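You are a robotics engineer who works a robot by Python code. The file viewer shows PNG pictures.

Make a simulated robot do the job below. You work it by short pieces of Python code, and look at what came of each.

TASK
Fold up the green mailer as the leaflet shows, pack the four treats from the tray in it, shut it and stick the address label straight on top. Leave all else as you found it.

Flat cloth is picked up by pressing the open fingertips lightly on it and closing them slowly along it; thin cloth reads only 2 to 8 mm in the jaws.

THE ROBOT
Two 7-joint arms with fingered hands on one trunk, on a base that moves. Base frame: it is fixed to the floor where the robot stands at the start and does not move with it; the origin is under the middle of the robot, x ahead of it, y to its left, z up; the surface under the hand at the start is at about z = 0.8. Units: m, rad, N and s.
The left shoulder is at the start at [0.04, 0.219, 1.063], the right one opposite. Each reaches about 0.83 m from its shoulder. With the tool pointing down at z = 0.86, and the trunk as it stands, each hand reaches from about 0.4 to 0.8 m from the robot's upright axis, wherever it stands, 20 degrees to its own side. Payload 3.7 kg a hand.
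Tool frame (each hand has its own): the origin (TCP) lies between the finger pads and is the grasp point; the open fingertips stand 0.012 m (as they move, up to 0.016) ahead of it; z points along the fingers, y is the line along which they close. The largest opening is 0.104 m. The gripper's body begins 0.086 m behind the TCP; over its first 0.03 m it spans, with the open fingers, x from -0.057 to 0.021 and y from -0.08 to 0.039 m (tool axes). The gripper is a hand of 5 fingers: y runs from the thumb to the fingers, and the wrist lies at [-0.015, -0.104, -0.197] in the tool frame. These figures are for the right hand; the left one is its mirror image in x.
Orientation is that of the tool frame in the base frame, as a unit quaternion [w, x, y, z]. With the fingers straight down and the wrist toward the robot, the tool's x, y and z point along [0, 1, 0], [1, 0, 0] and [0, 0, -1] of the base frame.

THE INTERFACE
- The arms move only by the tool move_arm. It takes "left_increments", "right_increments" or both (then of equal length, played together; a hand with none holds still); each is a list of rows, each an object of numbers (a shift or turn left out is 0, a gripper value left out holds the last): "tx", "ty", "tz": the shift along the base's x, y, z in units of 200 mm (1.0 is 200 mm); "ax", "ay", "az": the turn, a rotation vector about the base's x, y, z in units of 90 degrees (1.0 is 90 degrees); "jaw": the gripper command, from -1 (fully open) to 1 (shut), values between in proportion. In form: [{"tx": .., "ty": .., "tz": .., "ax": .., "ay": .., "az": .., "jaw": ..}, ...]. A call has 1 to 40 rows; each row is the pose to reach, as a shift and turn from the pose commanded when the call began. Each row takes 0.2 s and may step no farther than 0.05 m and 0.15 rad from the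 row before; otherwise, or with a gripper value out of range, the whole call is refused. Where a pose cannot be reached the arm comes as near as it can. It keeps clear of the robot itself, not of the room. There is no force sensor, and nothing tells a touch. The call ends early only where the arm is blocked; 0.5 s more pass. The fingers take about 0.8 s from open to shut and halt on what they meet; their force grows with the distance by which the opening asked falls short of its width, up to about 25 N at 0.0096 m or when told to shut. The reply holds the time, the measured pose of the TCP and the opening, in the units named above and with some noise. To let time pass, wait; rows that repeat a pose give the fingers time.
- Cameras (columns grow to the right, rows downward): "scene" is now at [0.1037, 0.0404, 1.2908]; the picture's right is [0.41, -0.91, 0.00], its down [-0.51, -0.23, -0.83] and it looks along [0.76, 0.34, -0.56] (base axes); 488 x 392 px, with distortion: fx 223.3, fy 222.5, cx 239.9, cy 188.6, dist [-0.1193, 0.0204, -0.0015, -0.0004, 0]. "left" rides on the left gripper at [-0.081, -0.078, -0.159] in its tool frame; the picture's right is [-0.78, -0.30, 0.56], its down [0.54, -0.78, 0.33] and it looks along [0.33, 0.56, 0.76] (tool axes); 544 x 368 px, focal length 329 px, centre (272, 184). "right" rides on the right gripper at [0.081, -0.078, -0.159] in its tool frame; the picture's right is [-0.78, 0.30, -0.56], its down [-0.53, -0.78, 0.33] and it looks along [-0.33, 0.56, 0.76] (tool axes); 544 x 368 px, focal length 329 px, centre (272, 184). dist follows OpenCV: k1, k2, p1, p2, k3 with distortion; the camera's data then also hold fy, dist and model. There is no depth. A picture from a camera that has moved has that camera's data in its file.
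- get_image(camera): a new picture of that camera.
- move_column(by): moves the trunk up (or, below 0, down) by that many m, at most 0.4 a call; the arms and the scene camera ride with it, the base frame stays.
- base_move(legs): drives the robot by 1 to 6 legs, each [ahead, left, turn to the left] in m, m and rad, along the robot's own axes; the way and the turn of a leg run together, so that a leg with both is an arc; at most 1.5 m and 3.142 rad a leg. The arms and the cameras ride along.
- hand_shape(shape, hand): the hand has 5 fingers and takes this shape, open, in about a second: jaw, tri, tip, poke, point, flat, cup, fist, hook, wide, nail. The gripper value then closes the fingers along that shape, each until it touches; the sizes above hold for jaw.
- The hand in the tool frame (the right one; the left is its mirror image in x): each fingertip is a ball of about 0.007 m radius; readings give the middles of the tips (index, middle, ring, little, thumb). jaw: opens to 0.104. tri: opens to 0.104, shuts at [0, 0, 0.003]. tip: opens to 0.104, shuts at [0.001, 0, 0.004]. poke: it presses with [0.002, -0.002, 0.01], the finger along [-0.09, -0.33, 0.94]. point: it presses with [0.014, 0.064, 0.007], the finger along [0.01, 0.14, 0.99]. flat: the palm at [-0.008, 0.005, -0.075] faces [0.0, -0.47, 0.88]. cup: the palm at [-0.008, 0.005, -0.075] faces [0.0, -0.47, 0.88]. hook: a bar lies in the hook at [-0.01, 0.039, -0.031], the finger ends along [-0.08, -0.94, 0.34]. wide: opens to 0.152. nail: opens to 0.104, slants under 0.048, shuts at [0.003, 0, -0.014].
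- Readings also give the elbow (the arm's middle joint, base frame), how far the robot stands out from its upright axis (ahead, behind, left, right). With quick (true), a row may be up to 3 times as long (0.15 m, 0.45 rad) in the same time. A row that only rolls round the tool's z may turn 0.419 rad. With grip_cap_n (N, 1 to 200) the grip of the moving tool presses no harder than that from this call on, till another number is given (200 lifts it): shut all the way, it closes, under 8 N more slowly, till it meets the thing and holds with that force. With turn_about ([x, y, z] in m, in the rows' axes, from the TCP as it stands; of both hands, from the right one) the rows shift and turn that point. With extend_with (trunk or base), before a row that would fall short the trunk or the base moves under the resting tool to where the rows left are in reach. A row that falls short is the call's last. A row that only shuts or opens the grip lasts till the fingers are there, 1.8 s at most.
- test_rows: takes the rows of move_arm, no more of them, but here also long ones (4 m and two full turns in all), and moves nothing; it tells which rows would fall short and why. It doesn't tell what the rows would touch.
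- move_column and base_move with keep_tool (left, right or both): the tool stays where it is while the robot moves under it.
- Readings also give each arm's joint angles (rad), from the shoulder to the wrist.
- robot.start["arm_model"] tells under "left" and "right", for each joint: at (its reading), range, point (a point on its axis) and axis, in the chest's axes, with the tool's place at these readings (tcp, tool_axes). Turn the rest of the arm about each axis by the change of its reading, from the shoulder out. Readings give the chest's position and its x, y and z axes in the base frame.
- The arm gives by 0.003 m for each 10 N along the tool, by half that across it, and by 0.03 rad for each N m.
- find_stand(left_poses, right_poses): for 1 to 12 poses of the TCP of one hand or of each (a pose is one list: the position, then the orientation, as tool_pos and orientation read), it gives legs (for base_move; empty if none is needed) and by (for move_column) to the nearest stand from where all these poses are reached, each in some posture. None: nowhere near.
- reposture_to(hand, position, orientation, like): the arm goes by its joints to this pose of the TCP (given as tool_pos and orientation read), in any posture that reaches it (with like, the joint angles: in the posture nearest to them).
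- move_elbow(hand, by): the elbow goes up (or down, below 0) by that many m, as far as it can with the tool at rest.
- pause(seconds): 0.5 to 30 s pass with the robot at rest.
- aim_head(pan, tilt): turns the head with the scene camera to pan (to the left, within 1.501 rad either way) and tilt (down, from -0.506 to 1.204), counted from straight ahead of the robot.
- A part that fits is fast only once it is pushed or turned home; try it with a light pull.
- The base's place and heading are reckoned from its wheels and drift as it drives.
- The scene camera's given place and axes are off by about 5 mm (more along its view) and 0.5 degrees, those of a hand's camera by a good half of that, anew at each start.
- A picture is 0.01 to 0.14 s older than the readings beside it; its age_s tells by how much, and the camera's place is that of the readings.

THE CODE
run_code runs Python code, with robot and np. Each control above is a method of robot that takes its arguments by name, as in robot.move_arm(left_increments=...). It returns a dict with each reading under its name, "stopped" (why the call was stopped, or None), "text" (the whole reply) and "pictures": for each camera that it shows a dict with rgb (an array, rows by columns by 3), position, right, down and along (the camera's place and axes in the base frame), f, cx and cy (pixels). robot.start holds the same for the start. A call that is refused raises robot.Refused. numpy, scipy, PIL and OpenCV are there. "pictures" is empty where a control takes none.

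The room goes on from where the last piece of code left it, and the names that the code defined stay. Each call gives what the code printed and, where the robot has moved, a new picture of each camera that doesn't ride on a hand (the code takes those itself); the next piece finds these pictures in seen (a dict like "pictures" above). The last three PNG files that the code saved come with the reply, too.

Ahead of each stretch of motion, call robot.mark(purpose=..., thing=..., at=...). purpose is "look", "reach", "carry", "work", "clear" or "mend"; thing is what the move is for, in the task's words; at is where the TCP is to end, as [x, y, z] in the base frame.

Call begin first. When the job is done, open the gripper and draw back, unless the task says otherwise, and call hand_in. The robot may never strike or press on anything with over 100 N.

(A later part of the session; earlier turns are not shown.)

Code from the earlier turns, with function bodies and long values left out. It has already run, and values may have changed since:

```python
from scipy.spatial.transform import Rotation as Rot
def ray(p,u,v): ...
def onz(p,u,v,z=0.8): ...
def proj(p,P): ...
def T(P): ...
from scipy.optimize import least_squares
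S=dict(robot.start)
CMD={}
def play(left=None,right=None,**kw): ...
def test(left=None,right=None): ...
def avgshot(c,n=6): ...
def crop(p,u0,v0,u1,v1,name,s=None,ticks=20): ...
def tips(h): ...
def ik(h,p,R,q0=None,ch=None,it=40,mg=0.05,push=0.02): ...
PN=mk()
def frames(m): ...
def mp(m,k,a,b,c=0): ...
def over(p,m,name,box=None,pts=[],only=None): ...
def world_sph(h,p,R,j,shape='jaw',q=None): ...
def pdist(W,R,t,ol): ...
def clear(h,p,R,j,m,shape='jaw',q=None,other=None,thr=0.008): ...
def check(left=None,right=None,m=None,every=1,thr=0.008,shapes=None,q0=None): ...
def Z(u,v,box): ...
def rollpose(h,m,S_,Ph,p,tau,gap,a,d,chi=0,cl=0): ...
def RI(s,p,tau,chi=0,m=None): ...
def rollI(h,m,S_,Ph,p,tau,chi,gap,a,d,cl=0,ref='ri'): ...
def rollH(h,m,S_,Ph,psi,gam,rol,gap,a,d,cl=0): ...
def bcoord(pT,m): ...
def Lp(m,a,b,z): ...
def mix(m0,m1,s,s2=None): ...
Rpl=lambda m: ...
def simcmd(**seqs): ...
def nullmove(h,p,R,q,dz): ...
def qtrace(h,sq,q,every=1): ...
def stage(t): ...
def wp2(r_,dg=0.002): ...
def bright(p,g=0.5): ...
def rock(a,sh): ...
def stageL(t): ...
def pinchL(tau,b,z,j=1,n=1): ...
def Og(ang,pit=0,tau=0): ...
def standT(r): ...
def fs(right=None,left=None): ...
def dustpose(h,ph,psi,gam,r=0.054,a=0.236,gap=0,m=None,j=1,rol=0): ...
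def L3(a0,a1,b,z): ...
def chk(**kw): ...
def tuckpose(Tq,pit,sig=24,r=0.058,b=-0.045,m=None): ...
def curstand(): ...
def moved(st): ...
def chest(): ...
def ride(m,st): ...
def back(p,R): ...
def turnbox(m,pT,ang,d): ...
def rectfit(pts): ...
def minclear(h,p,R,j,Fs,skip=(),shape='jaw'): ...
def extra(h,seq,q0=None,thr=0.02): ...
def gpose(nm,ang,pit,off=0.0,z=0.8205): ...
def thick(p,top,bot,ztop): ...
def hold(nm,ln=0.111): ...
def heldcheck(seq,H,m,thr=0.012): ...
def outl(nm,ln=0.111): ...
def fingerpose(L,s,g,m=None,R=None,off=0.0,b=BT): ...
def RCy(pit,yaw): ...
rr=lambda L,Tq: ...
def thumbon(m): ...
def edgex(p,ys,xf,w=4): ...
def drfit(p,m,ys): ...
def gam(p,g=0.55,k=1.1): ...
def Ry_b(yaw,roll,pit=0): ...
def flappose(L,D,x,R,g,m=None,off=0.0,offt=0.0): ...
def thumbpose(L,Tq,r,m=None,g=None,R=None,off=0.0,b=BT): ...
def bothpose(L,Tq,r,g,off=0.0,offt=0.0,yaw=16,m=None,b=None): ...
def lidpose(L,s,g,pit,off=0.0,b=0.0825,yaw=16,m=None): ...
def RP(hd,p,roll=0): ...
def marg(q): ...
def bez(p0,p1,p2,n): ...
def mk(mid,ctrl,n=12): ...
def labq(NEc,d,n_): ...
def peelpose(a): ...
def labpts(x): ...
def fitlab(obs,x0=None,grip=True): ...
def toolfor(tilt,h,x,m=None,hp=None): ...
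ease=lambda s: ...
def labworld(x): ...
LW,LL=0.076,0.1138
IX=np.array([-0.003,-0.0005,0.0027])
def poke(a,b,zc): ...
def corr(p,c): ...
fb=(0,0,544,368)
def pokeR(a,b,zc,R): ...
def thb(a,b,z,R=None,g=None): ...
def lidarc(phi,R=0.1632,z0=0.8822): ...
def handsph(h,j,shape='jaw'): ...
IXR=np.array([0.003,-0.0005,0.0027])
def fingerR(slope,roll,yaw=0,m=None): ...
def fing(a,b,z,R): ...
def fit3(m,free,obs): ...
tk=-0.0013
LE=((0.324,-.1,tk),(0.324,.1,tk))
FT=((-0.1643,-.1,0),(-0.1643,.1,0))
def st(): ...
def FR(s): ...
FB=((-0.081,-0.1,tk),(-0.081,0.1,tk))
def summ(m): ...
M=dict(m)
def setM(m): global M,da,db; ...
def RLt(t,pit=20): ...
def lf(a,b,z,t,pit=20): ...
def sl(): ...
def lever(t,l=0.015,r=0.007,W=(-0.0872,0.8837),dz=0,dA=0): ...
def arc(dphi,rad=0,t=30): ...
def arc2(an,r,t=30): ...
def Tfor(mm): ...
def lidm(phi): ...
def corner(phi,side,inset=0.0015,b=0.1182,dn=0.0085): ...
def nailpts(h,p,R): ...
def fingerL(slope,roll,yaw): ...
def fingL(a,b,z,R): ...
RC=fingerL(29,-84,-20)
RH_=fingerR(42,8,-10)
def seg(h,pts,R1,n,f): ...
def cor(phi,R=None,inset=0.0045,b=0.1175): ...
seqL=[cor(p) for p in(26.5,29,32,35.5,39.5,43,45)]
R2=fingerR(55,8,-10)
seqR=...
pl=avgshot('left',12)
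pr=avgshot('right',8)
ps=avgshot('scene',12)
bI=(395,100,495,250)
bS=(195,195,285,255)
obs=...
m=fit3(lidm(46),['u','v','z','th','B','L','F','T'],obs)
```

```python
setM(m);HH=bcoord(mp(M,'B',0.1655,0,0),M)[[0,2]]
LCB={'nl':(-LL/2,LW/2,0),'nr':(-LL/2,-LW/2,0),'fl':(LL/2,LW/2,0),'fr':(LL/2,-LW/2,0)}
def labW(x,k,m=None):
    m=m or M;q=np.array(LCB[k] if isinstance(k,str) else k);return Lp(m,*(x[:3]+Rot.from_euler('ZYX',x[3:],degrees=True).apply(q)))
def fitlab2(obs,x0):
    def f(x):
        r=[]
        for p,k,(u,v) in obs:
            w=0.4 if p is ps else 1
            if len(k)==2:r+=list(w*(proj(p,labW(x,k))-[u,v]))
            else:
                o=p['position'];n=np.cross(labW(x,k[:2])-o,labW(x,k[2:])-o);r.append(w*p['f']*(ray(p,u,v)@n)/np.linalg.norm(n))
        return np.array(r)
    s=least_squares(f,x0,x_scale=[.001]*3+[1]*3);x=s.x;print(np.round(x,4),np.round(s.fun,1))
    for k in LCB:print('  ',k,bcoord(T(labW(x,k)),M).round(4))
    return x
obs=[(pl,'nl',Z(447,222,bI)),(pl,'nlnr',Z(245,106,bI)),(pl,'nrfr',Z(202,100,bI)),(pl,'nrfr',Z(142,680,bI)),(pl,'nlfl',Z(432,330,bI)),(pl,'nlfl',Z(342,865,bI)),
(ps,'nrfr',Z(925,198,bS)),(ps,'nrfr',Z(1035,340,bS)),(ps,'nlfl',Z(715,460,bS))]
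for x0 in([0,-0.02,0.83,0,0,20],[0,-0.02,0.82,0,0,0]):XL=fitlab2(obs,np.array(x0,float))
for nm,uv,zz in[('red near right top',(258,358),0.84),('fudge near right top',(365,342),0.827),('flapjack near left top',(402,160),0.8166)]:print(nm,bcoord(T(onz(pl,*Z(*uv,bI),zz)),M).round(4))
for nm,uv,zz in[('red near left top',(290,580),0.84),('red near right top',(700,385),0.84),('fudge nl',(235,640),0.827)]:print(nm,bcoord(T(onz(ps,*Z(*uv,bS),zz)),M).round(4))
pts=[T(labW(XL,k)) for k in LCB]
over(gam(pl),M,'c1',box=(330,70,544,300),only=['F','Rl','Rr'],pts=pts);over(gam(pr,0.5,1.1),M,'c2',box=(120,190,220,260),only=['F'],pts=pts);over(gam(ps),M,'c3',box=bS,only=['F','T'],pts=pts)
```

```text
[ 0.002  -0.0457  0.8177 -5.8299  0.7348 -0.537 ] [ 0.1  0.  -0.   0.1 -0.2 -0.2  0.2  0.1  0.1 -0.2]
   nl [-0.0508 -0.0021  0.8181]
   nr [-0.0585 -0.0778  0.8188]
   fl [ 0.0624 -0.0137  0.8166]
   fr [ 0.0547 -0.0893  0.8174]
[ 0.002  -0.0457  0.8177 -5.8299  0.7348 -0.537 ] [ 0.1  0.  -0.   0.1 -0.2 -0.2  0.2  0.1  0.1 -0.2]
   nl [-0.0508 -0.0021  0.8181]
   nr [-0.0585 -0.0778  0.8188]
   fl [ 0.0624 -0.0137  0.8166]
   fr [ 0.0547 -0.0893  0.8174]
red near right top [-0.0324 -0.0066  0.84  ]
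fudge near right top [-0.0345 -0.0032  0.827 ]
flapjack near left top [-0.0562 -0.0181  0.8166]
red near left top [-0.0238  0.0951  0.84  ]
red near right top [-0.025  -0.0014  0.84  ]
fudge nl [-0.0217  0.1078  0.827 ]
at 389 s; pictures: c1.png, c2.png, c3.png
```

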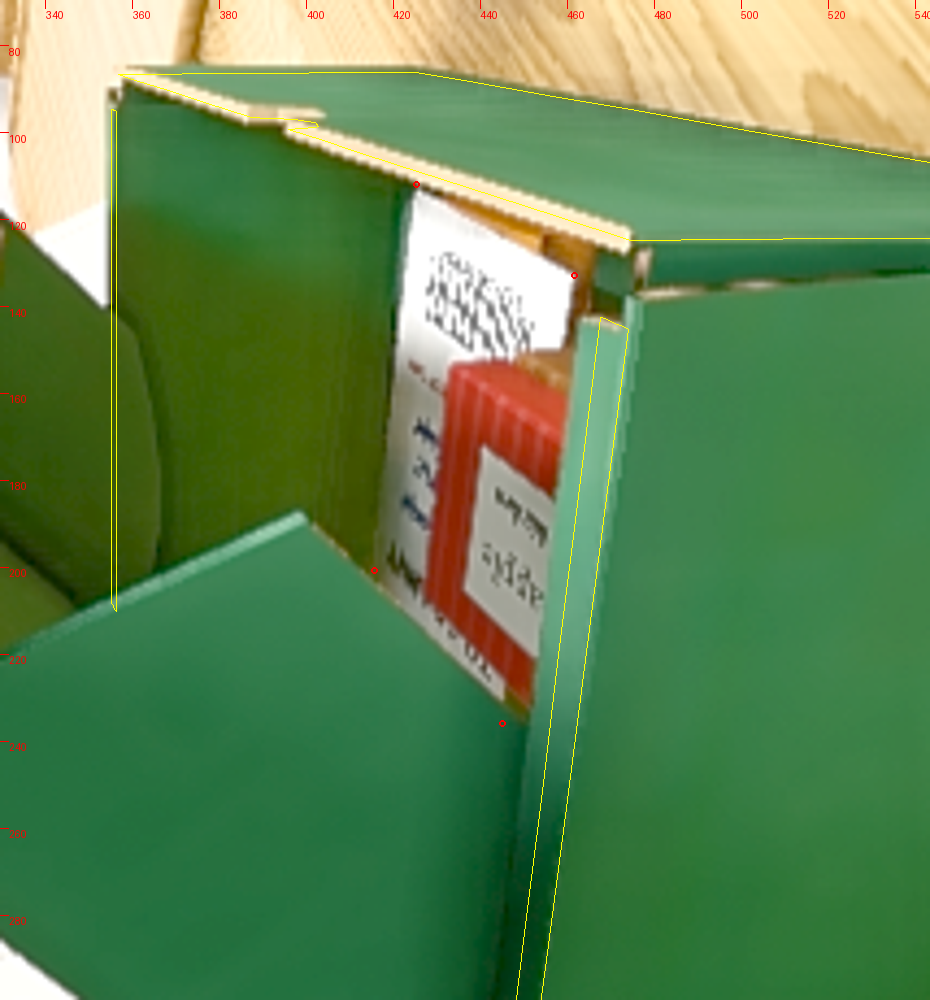

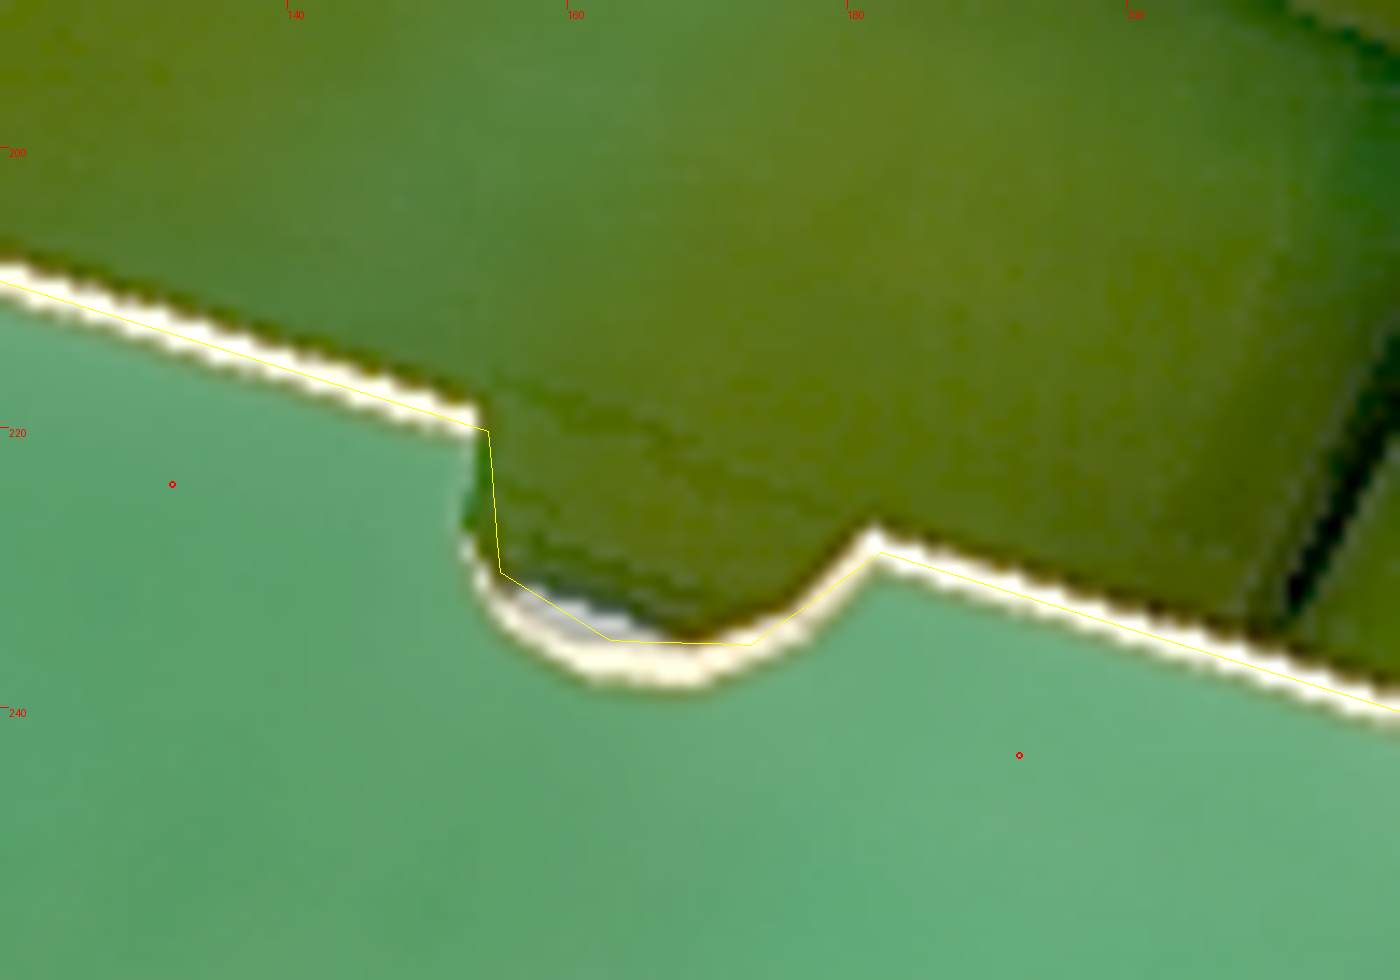

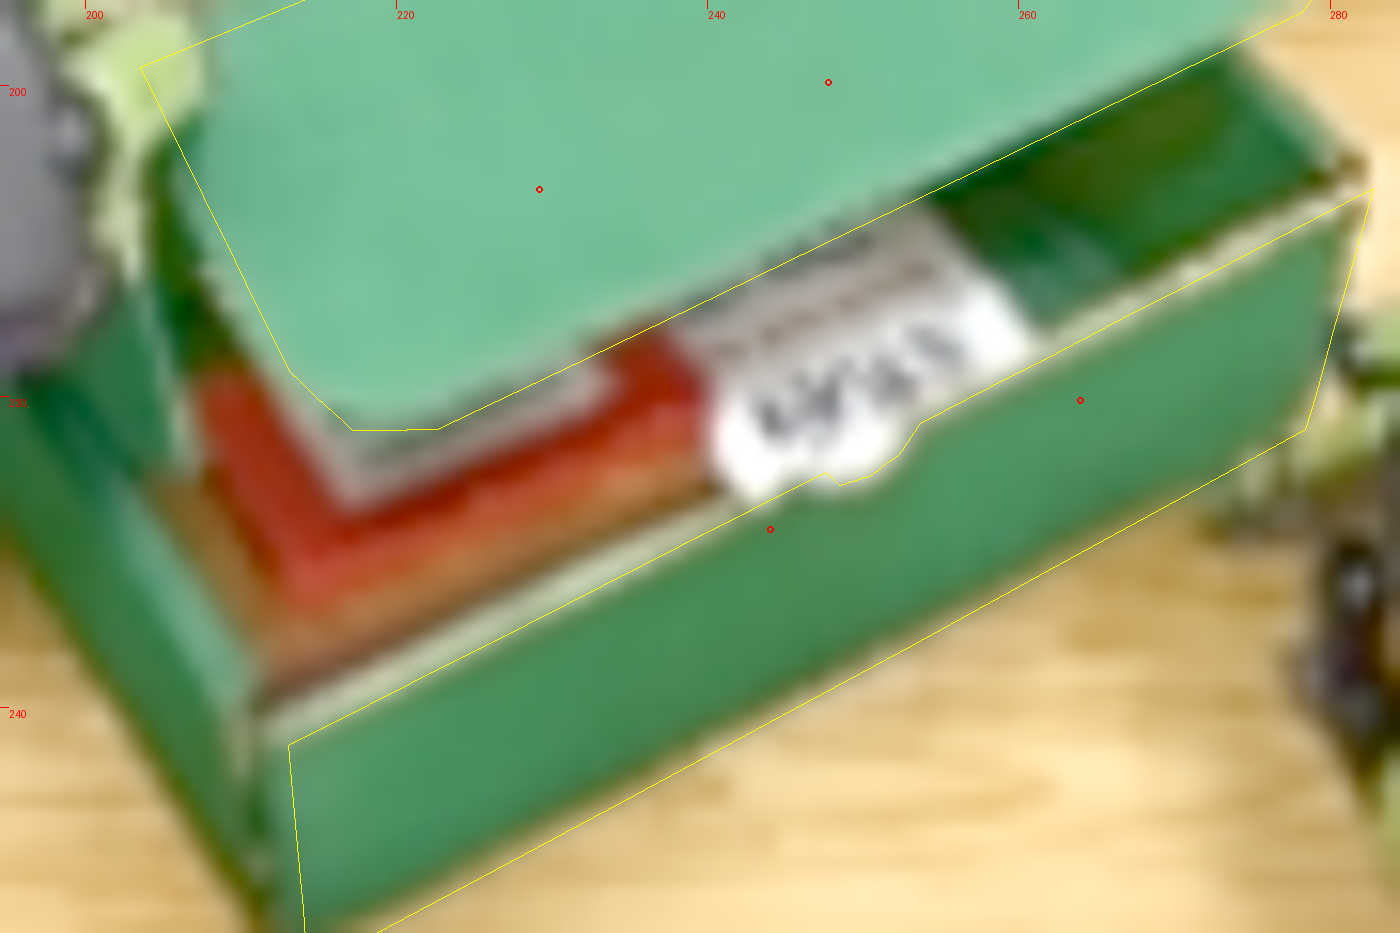

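```python
phi0=180-M['B']-M['L'];print(phi0);sl()
def shifted(m,d):return dict(m,u=m['u']+d*np.cos(np.radians(m['th'])),v=m['v']+d*np.sin(np.radians(m['th'])))
def lidm(phi,d=0):
    s=88 if phi<60 else max(68,88-(phi-60)*2)
    return dict(shifted(M,d),L=180-M['B']-phi,Dl=s,Dr=s)
def cor(phi,d=0,inset=0.0045,b=0.1182,R=None):
    mm=lidm(phi);x=bcoord(mp(mm,'L',0.324-inset,0,0.0085),mm)
    s=np.clip((phi-44)/50,0,1);R=fingerL(29-6*s,-84+24*s,-20-27*s) if R is None else R
    return fingL(x[0]+d,b,x[2],R)
RK=fingerR(55,8,-14);BK=0.062
cr=bcoord(T(CMD['right']['p']+CMD['right']['R']@IXR),M)
seqR1=seg('right',[cr,(-0.115,0.02,0.906),(-0.082,0.056,0.897),(-0.0715,BK,0.885)],RK,6,fing)+[fing(-0.0745,BK,0.8785,RK)]
seqL1=[cor(p) for p in(45.5,47,48.5,50,51,51,51)]
check(left=seqL1,right=seqR1,m=lambda i:lidm([45.5,47,48.5,50,51,51,51][i]),thr=0.004)
PH=[54,60,68,77,87,97,107,116,124,130];D=[-0.004,-0.009,-0.015,-0.021,-0.027,-0.032,-0.035,-0.036,-0.036,-0.036]
seqL2=[cor(p,d) for p,d in zip(PH,D)];seqR2=[fing(-0.0755+d,BK,0.878,RK) for d in D]
Q=check(left=seqL2,right=seqR2,m=lambda i:lidm(PH[i],D[i]),thr=0.004)
r=test(left=seqL1+seqL2,right=seqR1+seqR2)
```

```text
43.74627308628998
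L tip [-0.0306  0.1211  0.9868] cmd [-0.0303  0.1255  0.9874] arm err [ 0.0005  0.0006 -0.0016] rot a,b 0.03 0.02 flex [0.001  0.0046 0.0019] | R tip [-0.1608 -0.0259  0.9148]
l 0 [0.553 0.242 0.992]   L:ix 0,ix_ 2 | T:ix_ -0,ix 0 | Dl:ix -3,ix_ 2
l 1 [0.555 0.244 0.995]   L:ix 0,ix_ 2 | T:ix_ -0,ix 0 | Dl:ix -3,ix_ 2
l 2 [0.558 0.246 0.998]   L:ix 0,ix_ 2 | T:ix_ -0,ix 0 | Dl:ix -3,ix_ 2
l 3 [0.56  0.247 1.001]   L:ix 0,ix_ 2 | T:ix_ -0,ix 0 | Dl:ix -3,ix_ 2
l 4 [0.562 0.248 1.003]   L:ix 0,ix_ 2 | T:ix_ 0,ix 0 | Dl:ix -3,ix_ 2
l 5 [0.562 0.248 1.003]   L:ix 0,ix_ 2 | T:ix_ 0,ix 0 | Dl:ix -3,ix_ 2
l 6 [0.562 0.248 1.003]  [ 0.71  1.44 -1.05  2.24 -0.22 -0.2   0.53] L:ix 0,ix_ 2 | T:ix_ 0,ix 0 | Dl:ix -3,ix_ 2
r 6 [0.547 0.165 0.88 ]  [ 1.04  0.16 -1.9   1.6  -0.77 -1.12  2.1 ] F:ix_ -0
l 0 [0.563 0.25  1.008]   L:ix 0,ix_ 3 | T:ix 0,ix_ 0 | Dl:ix -3,ix_ 2
r 0 [0.542 0.163 0.88 ]   F:ix_ -1,ix 4
l 1 [0.57  0.255 1.018]   L:ix 0,ix_ 3 | T:ix 0,ix_ 1 | Dl:ix -3,ix_ 2
r 1 [0.538 0.16  0.88 ]   F:ix_ -1,ix 4
l 2 [0.58  0.262 1.028]   L:ix 0,ix_ 4 | T:ix 0,ix_ 1 | Dl:ix -3,ix_ 2
r 2 [0.533 0.156 0.88 ]   F:ix_ -1,ix 4
l 3 [0.594 0.272 1.036]   L:ix 0 | T:ix 0,ix_ 2 | Dl:ix -3,ix_ 1
r 3 [0.528 0.153 0.88 ]   F:ix_ -1,ix 4
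l 4 [0.611 0.284 1.041]   L:ix 0 | T:ix 0,ix_ 2 | Dl:ix -3,ix_ 1
r 4 [0.523 0.15  0.88 ]   F:ix_ -1,ix 4
l 5 [0.629 0.296 1.042]   L:ix 1 | T:ix 0,ix_ 3 | Dl:ix -3,ix_ 0
r 5 [0.519 0.147 0.88 ]   F:ix_ -1,ix 4
l 6 [0.648 0.31  1.038]   L:ix 1 | T:ix 0,ix_ 3 | Dl:ix -3,ix_ -1
r 6 [0.517 0.145 0.88 ]   F:ix_ -1,ix 4
l 7 [0.666 0.322 1.03 ]   L:ix 1 | T:ix 0,ix_ 4 | Dl:ix -3,ix_ -1
r 7 [0.516 0.144 0.88 ]   F:ix_ -1,ix 4
l 8 [0.682 0.333 1.02 ]   L:ix 1 | T:ix 0,ix_ 4 | Dl:ix -3,ix_ -2
r 8 [0.516 0.144 0.88 ]   F:ix_ -1,ix 4
l 9 [0.693 0.341 1.011]  [ 0.43  0.91 -0.21  1.27 -0.59  0.96  0.71] L:ix 1 | T:ix 0 | Dl:ix -3,ix_ -2
r 9 [0.516 0.144 0.88 ]  [ 1.01  0.25 -1.9   1.74 -0.82 -1.17  2.06] F:ix_ -1,ix 4
every row is in reach
left fingertips at the last pose, as now bent (base frame): [[0.563, 0.526, 1.011], [0.52, 0.552, 1.029], [0.519, 0.564, 1.042], [0.518, 0.573, 1.053], [0.52, 0.542, 1.017]]
right fingertips at the last pose, as now bent (base frame): [[0.449, 0.295, 0.877], [0.423, 0.257, 0.901], [0.426, 0.239, 0.901], [0.428, 0.225, 0.902], [0.419, 0.273, 0.901]]
at 389 s; pictures: scene
```

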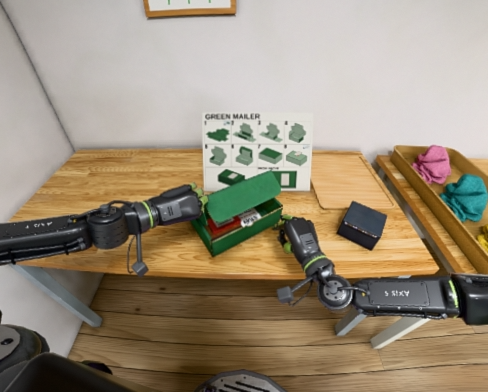

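```python
seqL1=[cor(p,inset=0.002,b=b) for p,b in zip((45,46.5,48,49.5,51,51,51),(0.124,0.122,0.1205,0.1195,0.119,0.119,0.119))]
robot.mark(purpose='mend',thing='front wall of the mailer, held while the lid is opened',at=[float(x) for x in seqR1[-1][0]])
play(left=seqL1,right=seqR1);sl()
pl=avgshot('left',6);pr=avgshot('right',6)
over(gam(pl),lidm(51),'c1',only=['F','L','Rl','T','Dl'],pts=[tips('left')[0],tips('right')[0]]);over(gam(pr,0.7,1),lidm(51),'c2',only=['F','L','Rl','T','Dl'],pts=[tips('left')[0],tips('right')[0]])
```

```text
left T [0.5583 0.2494 1.0032] err mm [-1.4  1.2 -1.6] rot [-0.1 -0.   0. ] gap 0.0002 q [ 0.72  1.44 -1.06  2.25 -0.2  -0.22  0.51] elb [0.24 0.63 1.14]
    index [0.5581 0.2511 0.9995] thumb [0.5209 0.2592 1.0167] tool [-0.0028, -0.0027, 0.0013] [-0.0057, -0.0039, -0.0404]
right T [0.5451 0.1669 0.881 ] err mm [-1.4  1.4  0.9] rot [ 0.3 -0.2 -0. ] gap 0.0 q [ 1.08  0.15 -1.94  1.61 -0.76 -1.16  2.14] elb [ 0.28 -0.18  1.03]
    index [0.5489 0.1705 0.8809] thumb [0.5111 0.1586 0.9035] tool [0.0022, 0.0024, 0.0041] [0.0061, -0.0022, -0.0411]
L tip [-0.019   0.1233  0.9995] cmd [-0.019   0.119   1.0009] arm err [-0.0005  0.0018 -0.0016] rot a,b -0.13 0.05 flex [ 0.0002 -0.0022 -0.0014] | R tip [-0.0724  0.0622  0.8809]
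at 391 s; pictures: scene, c1.png, c2.png
```

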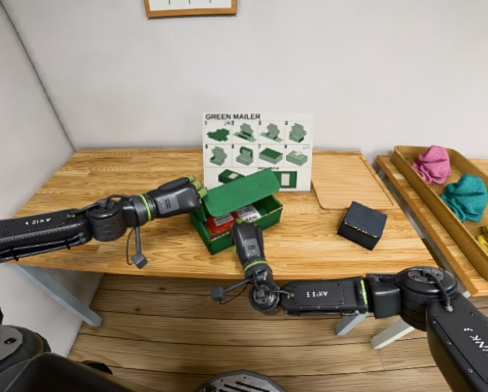

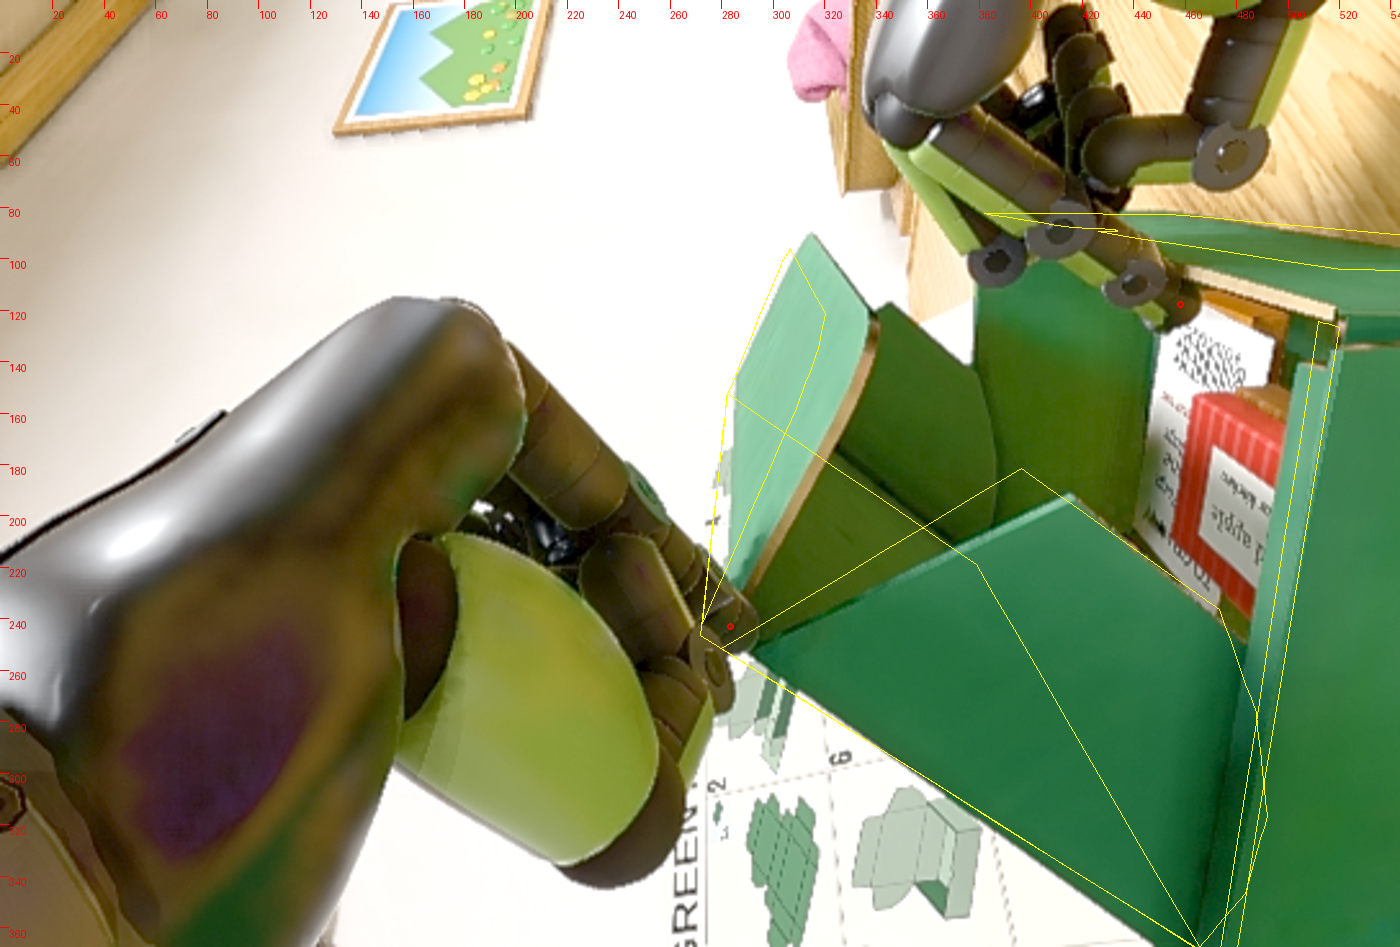

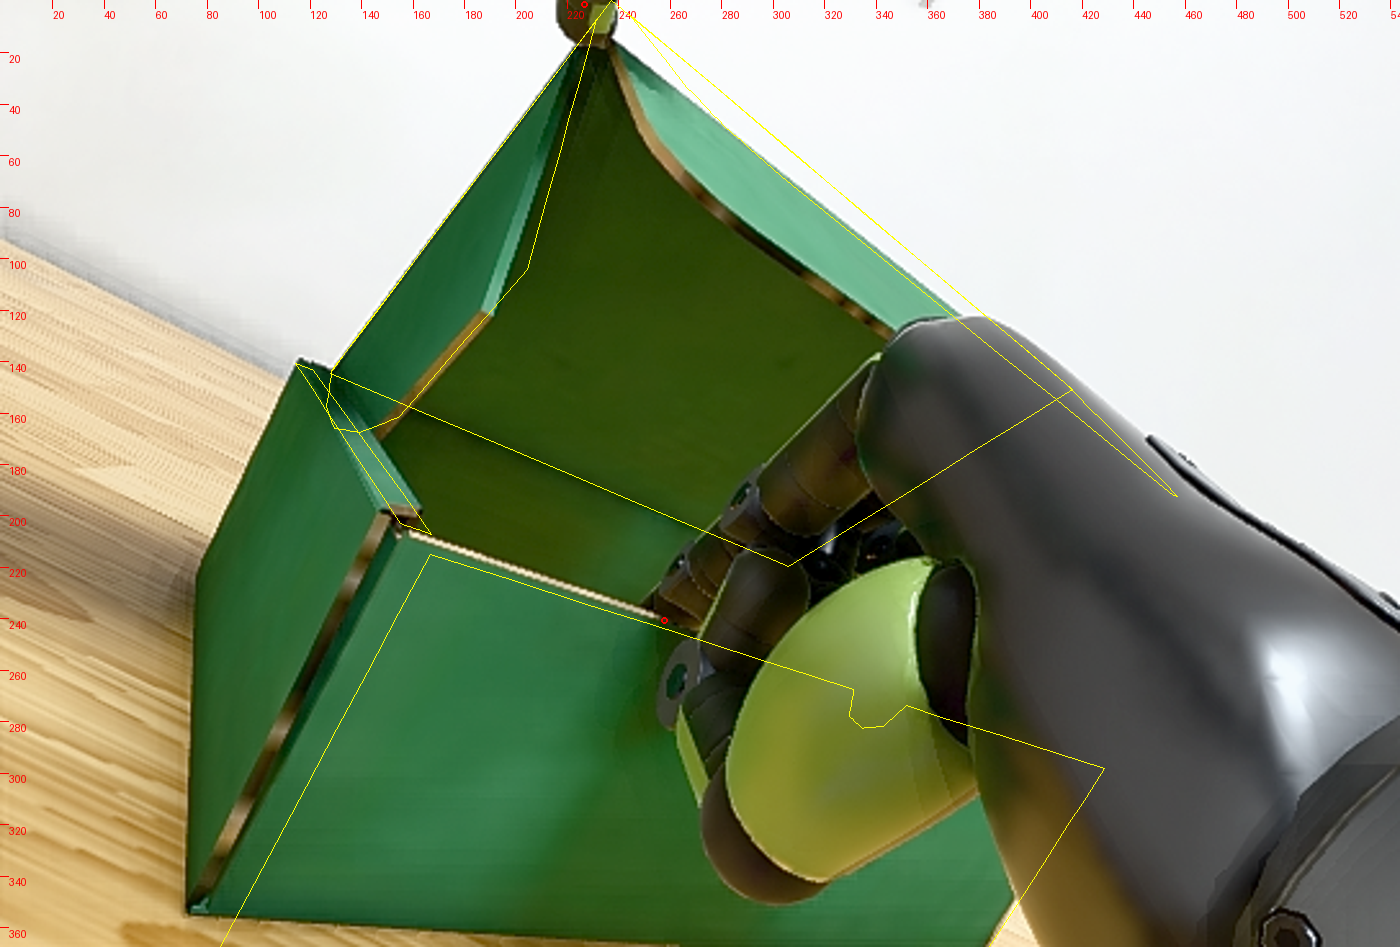

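```python
obs=[(pl,'F',(-0.1643,0.1255,0),None,Z(1337,314,fb)),(pl,'F',*FT,Z(1200,273,fb)),(pl,'F',*FB,Z(1395,247,fb)),(pl,'F',*FB,Z(1150,216,fb)),
(pl,'L',*LE,Z(736,385,fb)),(pl,'L',(0.17,0.1178,tk),(0.32,0.1178,tk),Z(1180,935,fb)),(pl,'L',(0.17,0.1178,tk),(0.32,0.1178,tk),Z(770,668,fb)),
(pl,'T',(0.399,-0.09,0),(0.399,0.09,0),Z(813,236,fb)),(pl,'T',(0.399,0.093,0),None,Z(874,320,fb)),(pl,'Dl',(0.292,0.19,0),None,Z(1074,494,fb)),
(pr,'F',(-0.1643,0.1255,0),None,Z(410,533,fb)),(pr,'F',*FT,Z(655,617,fb)),(pr,'F',*FB,Z(230,915,fb)),(pr,'F',*FB,Z(760,946,fb)),(pr,'Sl',(-0.083,0.129,tk),None,Z(188,912,fb)),(pr,'Sl',(0.083,0.129,tk),None,Z(196,580,fb)),(pr,'Sl',(0.083,0.2135,tk),None,Z(298,360,fb)),
(pr,'L',*LE,Z(630,52,fb)),(pr,'L',*LE,Z(955,312,fb)),(pr,'T',(0.399,-0.09,0),(0.399,0.09,0),Z(720,210,fb)),(pr,'T',(0.399,-0.09,0),(0.399,0.09,0),Z(885,330,fb)),(pr,'Dl',(0.292,0.19,0),None,Z(487,315,fb))]
m=fit3(lidm(46),['u','v','z','th','B','L','F','T','Dl'],obs);summ(m);setM(m);phi0=180-M['B']-M['L'];print(phi0)
def inl(phi,d,along,dn,b,R):
    mm=lidm(phi);x=bcoord(mp(mm,'L',0.324-along,0,dn),mm);return fingL(x[0]+d,b,x[2],R)
q0=np.array(S['left_joint angles'])
for s,ro,ya in[(25,-60,-50),(22,-45,-62),(20,-40,-72),(15,-60,-70),(20,-20,-80)]:
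    R=fingerL(s,ro,ya);q=q0;print('==',s,ro,ya,'turn',round(np.degrees(Rot.from_matrix(R@CMD['left']['R'].T).magnitude())))
    for ph in(phi0,80,105,130):
        row=inl(ph,0,0.0045,0.022,0.104,R);q,e=ik('left',row[0],R,q);print('   ',round(ph),np.round(q,2),round(e,4),clear('left',*row,lidm(ph),'poke',q,None,0.004))
```

```text
{'u': 0.6507, 'v': 0.1622, 'z': 0.7999, 'th': 32.6357, 'B': 87.4651, 'L': 45.8558, 'F': 83.6425, 'T': 75.3924, 'Dl': 86.5893} [ 0.9  1.2 -1.  -2.2  0.9  1.2  6.6 -0.7  1.3  1.3 -1.3  0.1  0.2  1.5  2.3  1.   0.2  1.2 -0.9  1.2  0.3 -1.2  1.6 -0.3 -0.8 -1.1 -0.3 -0.7  1.4
 -2.2]
lid edge [-0.0231 -0.      1.0006] wall [-0.0902 -0.      0.8827] hinge [ 0.0847 -0.      0.8843] R [-0.0812  0.0619  0.8809] L [-0.0299  0.1248  0.9995]
46.67909161463292
== 25 -60 -50 turn 27
    47 [ 0.02  0.95 -0.17  1.88 -0.58  0.59  0.69] 0.0 T:ix_ -8,ix 0
    80 [ 0.28  1.02 -0.23  1.67 -0.55  0.72  0.81] 0.0 T:ix_ -5,ix 0
    105 [ 0.52  0.96 -0.32  1.36 -0.58  0.93  0.82] 0.0 T:ix_ -1,ix 1,mic_ 3
    130 [ 0.77  0.83 -0.4   0.91 -0.63  1.19  0.72] 0.0001 T:ix 1,mic_ 1,ix_ 2
== 22 -45 -62 turn 41
    47 [ 0.05  0.75 -0.09  1.69 -0.5   0.88  0.69] 0.0 T:ix_ -6,ix 0
    80 [ 0.29  0.82 -0.13  1.49 -0.48  0.97  0.81] 0.0 T:ix_ -4,ix 0 | Dl:th_ 3
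    105 [ 0.55  0.8  -0.22  1.14 -0.5   1.17  0.82] 0.0 T:ix_ -1,ix 0
    130 [ 0.91  0.68 -0.33  0.5  -0.59  1.51  0.69] 0.0001 T:ix 1,ix_ 1
== 20 -40 -72 turn 50
    47 [ 0.17  0.76 -0.2   1.52 -0.37  1.08  0.66] 0.0 T:ix_ -5,ix 0
    80 [ 0.42  0.8  -0.24  1.3  -0.37  1.19  0.79] 0.0 T:ix_ -3,ix 0 | Dl:th_ 3
    105 [ 0.71  0.75 -0.33  0.88 -0.42  1.42  0.81] 0.0 T:ix_ -1,ix 0
    130 [ 0.97  0.65 -0.37  0.38 -0.53  1.65  0.73] 0.0208 T:ix_ 1,ix 1
== 15 -60 -70 turn 46
    47 [ 0.3   0.89 -0.35  1.5  -0.42  1.16  0.46] 0.0001 T:ix_ -4,ix 0
    80 [ 0.58  0.88 -0.4   1.23 -0.44  1.32  0.58] 0.0 T:ix_ -2,ix 0
    105 [ 0.88  0.77 -0.49  0.75 -0.52  1.59  0.57] 0.0 T:ix_ -0,ix 1
    130 [ 1.06  0.68 -0.47  0.38 -0.65  1.74  0.5 ] 0.0316 T:ix 1,ix_ 1 | Dl:ix_ 4
== 20 -20 -80 turn 63
    47 [ 0.12  0.62 -0.12  1.47 -0.3   1.1   0.83] 0.0 T:ix_ -4,ix 0
    80 [ 0.35  0.69 -0.15  1.28 -0.28  1.15  0.96] 0.0 T:ix_ -3,ix 0 | Dl:th_ -1
    105 [ 0.63  0.67 -0.23  0.88 -0.32  1.36  1.  ] 0.0 T:ix_ -2,ix 0 | Dl:th_ 2
    130 [ 0.9   0.61 -0.3   0.38 -0.4   1.59  0.95] 0.0203 T:ix_ -0,ix 1
at 391 s; pictures: none, as the robot has not moved
```

```python
obs2=[o for i,o in enumerate(obs) if i!=6]
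m=fit3(lidm(46),['u','v','z','th','B','L','F','T','Dl'],obs2);summ(m);setM(m);phi0=180-M['B']-M['L'];print(phi0)
def mind(row,mm):
    n,W,r=world_sph('left',*row,'poke');F=frames(mm);N=nailpts('left',row[0],row[1]);W=np.vstack([W,N]);r=np.r_[r,0,0,0]
    d={k:(pdist(W,*F[k],PN[k][3])-r-0.0013) for k in('T','Dl','F','Sl','Rl','L')};d['L']=d['L'][1:-3]+0.002
    return {k:v.min() for k,v in d.items()}
import itertools
for ph in(phi0,75,100,130):
    mm=lidm(ph);res=[]
    for s,ro,ya,al,b in itertools.product([-25,-15,-5,5,15,25,35,45],[-90,-70,-50],[-25,-35,-45,-55],[0.0095,0.012],[0.105]):
        R=fingerL(s,ro,ya);row=inl(ph,0,al,0.0088,b,R);res.append((min(mind(row,mm).values()),s,ro,ya,al,b))
    res.sort(reverse=True);print('phi',round(ph))
    for x in res[:7]:
        R=fingerL(*x[1:4]);row=inl(ph,0,x[4],0.0088,x[5],R);q,e=ik('left',row[0],R,np.array([0.3,0.95,-0.3,1.7,-0.55,0.7,0.6]));print('  ',round(x[0]*1000,1),x[1:],np.round(q,2),round(e,4),clear('left',*row,None,'poke',q,None,0.01))
```

```text
{'u': 0.6507, 'v': 0.1621, 'z': 0.7999, 'th': 32.6366, 'B': 87.541, 'L': 45.7973, 'F': 83.6398, 'T': 75.3734, 'Dl': 86.5272} [ 0.8  1.3 -1.  -2.2  0.9  1.3  6.6  1.4  1.4 -1.5  0.3  0.1  1.5  2.4  1.   0.2  1.2 -0.8  1.2  0.3 -1.2  1.6 -0.3 -0.8 -1.1 -0.3 -0.7  1.3 -2.1]
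lid edge [-0.0232 -0.      1.0005] wall [-0.0902 -0.      0.8827] hinge [ 0.0846 -0.      0.8843] R [-0.0813  0.062   0.8809] L [-0.03    0.1249  0.9995]
46.661719649363036
phi 47
   0.4 (-25, -50, -25, 0.012, 0.105) [-0.    0.22  0.12  1.54 -0.51  1.11 -0.45] 0.0001 table:cam_ -14,cam__ -6,wr__ 2
   0.3 (-25, -70, -25, 0.0095, 0.105) [-0.11  0.35  0.09  1.8  -0.71  0.77 -0.42] 0.0 
   0.1 (-25, -70, -35, 0.0095, 0.105) [-0.04  0.45  0.06  1.69 -0.63  0.94 -0.37] 0.0 
   0.1 (-25, -50, -25, 0.0095, 0.105) [-0.01  0.22  0.12  1.55 -0.51  1.1  -0.45] 0.0001 table:cam_ -12,cam__ -4,wr__ 3
   0.1 (-25, -50, -35, 0.0095, 0.105) [ 0.06  0.32  0.07  1.45 -0.46  1.23 -0.35] 0.0 table:cam_ -12,cam__ -4,wr__ 3
   -0.6 (-25, -70, -25, 0.012, 0.105) [-0.11  0.35  0.09  1.78 -0.71  0.78 -0.43] 0.0 
   -0.9 (-15, -70, -35, 0.012, 0.105) [-0.08  0.54  0.03  1.79 -0.64  0.77 -0.18] 0.0 
phi 75
   2.2 (5, -70, -35, 0.012, 0.105) [ 0.08  0.9  -0.1   1.82 -0.58  0.51  0.33] 0.0 
   0.6 (-5, -70, -45, 0.0095, 0.105) [ 0.17  0.79 -0.07  1.6  -0.55  0.89  0.15] 0.0 
   0.5 (-5, -50, -45, 0.0095, 0.105) [ 0.16  0.59 -0.01  1.49 -0.39  1.    0.13] 0.0 
   0.5 (15, -90, -45, 0.012, 0.105) [ 0.5   1.17 -0.47  1.71 -0.79  0.76  0.69] 0.0 
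   0.5 (5, -70, -45, 0.012, 0.105) [ 0.19  0.9  -0.14  1.66 -0.54  0.78  0.34] 0.0 
   0.4 (5, -50, -45, 0.012, 0.105) [ 0.12  0.7  -0.04  1.6  -0.37  0.82  0.28] 0.0 
   0.3 (5, -50, -35, 0.012, 0.105) [ 0.03  0.62  0.02  1.74 -0.43  0.61  0.22] 0.0 
phi 100
   2.2 (25, -50, -35, 0.012, 0.105) [ 0.22  0.93 -0.18  1.67 -0.42  0.4   0.68] 0.0 
   2.0 (25, -50, -45, 0.012, 0.105) [ 0.34  0.94 -0.24  1.5  -0.41  0.68  0.73] 0.0 
   1.3 (15, -50, -45, 0.0095, 0.105) [ 0.31  0.82 -0.15  1.43 -0.39  0.8   0.52] 0.0 
   0.6 (15, -50, -35, 0.0095, 0.105) [ 0.2   0.79 -0.09  1.6  -0.4   0.54  0.45] 0.0 
   0.2 (25, -50, -55, 0.012, 0.105) [ 0.49  0.92 -0.32  1.29 -0.42  0.96  0.76] 0.0 
   0.1 (25, -70, -45, 0.0095, 0.105) [ 0.58  1.05 -0.45  1.42 -0.61  0.85  0.8 ] 0.0 
   0.1 (25, -70, -55, 0.012, 0.105) [ 0.72  0.97 -0.5   1.2  -0.62  1.15  0.75] 0.0001 
phi 130
   -1.9 (25, -50, -45, 0.0095, 0.105) [ 0.6   0.83 -0.33  1.04 -0.47  0.96  0.68] 0.0 
   -2.0 (25, -50, -35, 0.0095, 0.105) [ 0.45  0.84 -0.25  1.27 -0.45  0.66  0.65] 0.0 
   -2.1 (35, -70, -55, 0.012, 0.105) [ 1.13  0.75 -0.68  0.49 -0.79  1.51  0.73] 0.0001 
   -2.4 (25, -50, -55, 0.0095, 0.105) [ 0.82  0.77 -0.43  0.7  -0.51  1.3   0.68] 0.0 
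   -2.7 (25, -70, -55, 0.0095, 0.105) [ 1.06  0.75 -0.59  0.5  -0.74  1.51  0.56] 0.0001 
   -2.9 (25, -50, -35, 0.012, 0.105) [ 0.44  0.84 -0.25  1.27 -0.45  0.65  0.64] 0.0 
   -3.0 (25, -90, -55, 0.0095, 0.105) [ 1.26  0.7  -0.73  0.36 -0.98  1.65  0.4 ] 0.0001
at 391 s; pictures: none, as the robot has not moved
```

```python
RK=fingerR(55,8,-12);BK=0.025
cr=bcoord(T(CMD['right']['p']+CMD['right']['R']@IXR),M);cl=bcoord(T(CMD['left']['p']+CMD['left']['R']@IX),M);print(cr,cl)
a0=float(cr[0])
seqR=[fing(a,b,z,RK) for a,b,z in[(a0+0.003,0.058,0.883),(a0+0.004,0.035,0.883),(a0+0.002,BK,0.880),(a0-0.003,BK,0.8782),(a0-0.011,BK,0.8782),(a0-0.020,BK,0.8782),(a0-0.028,BK,0.8782),(a0-0.032,BK,0.8782)]]
RV=fingerL(-16,-70,-35);x=bcoord(T(inl(phi0,-0.030,0.0,0.030,0.142,RV)[0]+RV@IX),M);print(x)
seqL=seg('left',[cl,(cl[0]-0.016,0.139,0.995),x],RV,8,fingL)
D=[0,0,0,-0.002,-0.01,-0.019,-0.027,-0.03]
Q=check(left=seqL,right=seqR,m=lambda i:lidm(phi0,D[i]),thr=0.004)
r=test(left=seqL,right=seqR)
if 'every row' in r['text']:
    robot.mark(purpose='mend',thing='mailer, drawn back from the leaflet',at=[float(x) for x in seqR[-1][0]])
    play(left=seqL,right=seqR);sl()
    pl=avgshot('left',8);pr=avgshot('right',8);mm=lidm(phi0,-0.03)
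    over(gam(pl),mm,'c1',only=['F','L','Rl','T','Dl','Sl'],pts=[tips('left')[0],tips('right')[0]]);over(gam(pr,0.7,1),mm,'c2',only=['F','L','Rl','T','Dl','Sl'],pts=[tips('left')[0],tips('right')[0]])
```

```text
[-0.0833  0.0617  0.8785] [-0.0298  0.1205  1.0009]
[-0.076  0.142  0.979]
r 0 [0.551 0.164 0.885]   F:ix_ 0,ix 2
r 1 [0.564 0.145 0.885]   F:ix_ 1,ix 3
r 2 [0.568 0.136 0.882]   F:ix_ -2,ix 1
r 3 [0.564 0.133 0.88 ]   F:ix_ -5,ix -2
r 4 [0.557 0.129 0.88 ]   F:ix_ -5,ix -2
r 5 [0.549 0.124 0.88 ]   F:ix_ -5,ix -2
r 6 [0.543 0.119 0.88 ]   F:ix_ -5,ix -2
l 7 [0.507 0.242 0.981]  [-0.01  1.18 -0.7   1.96 -2.48 -0.8   1.79] 
r 7 [0.539 0.117 0.88 ]  [ 1.06  0.31 -1.92  1.7  -0.83 -1.1   2.15] F:ix_ -6,ix -3
every row is in reach
left fingertips at the last pose, as now bent (base frame): [[0.415, 0.384, 0.978], [0.365, 0.393, 0.975], [0.354, 0.401, 0.987], [0.345, 0.406, 0.996], [0.375, 0.389, 0.963]]
right fingertips at the last pose, as now bent (base frame): [[0.482, 0.276, 0.879], [0.454, 0.238, 0.901], [0.456, 0.22, 0.901], [0.458, 0.206, 0.902], [0.449, 0.254, 0.901]]
left T [0.5078 0.2427 0.9807] err mm [ 0.8  0.4 -0.5] rot [-0.1  0.  -0.1] gap 0.0002 q [ 0.02  1.19 -0.74  1.96 -2.45 -0.82  1.77] elb [0.21 0.61 1.05]
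    index [0.5108 0.2401 0.9782] thumb [0.474  0.2594 0.9631] tool [-0.0036, 0.0003, 0.0029] [-0.0056, -0.0034, -0.0411]
right T [0.5375 0.1185 0.8796] err mm [-1.9  1.2 -0.2] rot [ 0.2 -0.2 -0.1] gap 0.0 q [ 1.09  0.3  -1.96  1.71 -0.82 -1.13  2.18] elb [ 0.27 -0.23  1.03]
    index [0.5418 0.1218 0.881 ] thumb [0.5035 0.1103 0.9022] tool [0.0019, 0.0039, 0.0035] [0.0061, -0.0022, -0.0411]
L tip [-0.0757  0.1411  0.9782] cmd [-0.076  0.142  0.979] arm err [ 0.0009 -0.0001 -0.0005] rot a,b -0.11 0.1 flex [-0.0006  0.0008  0.0002] | R tip [-0.1135  0.0248  0.881 ]
at 393 s; pictures: scene, c1.png, c2.png
```

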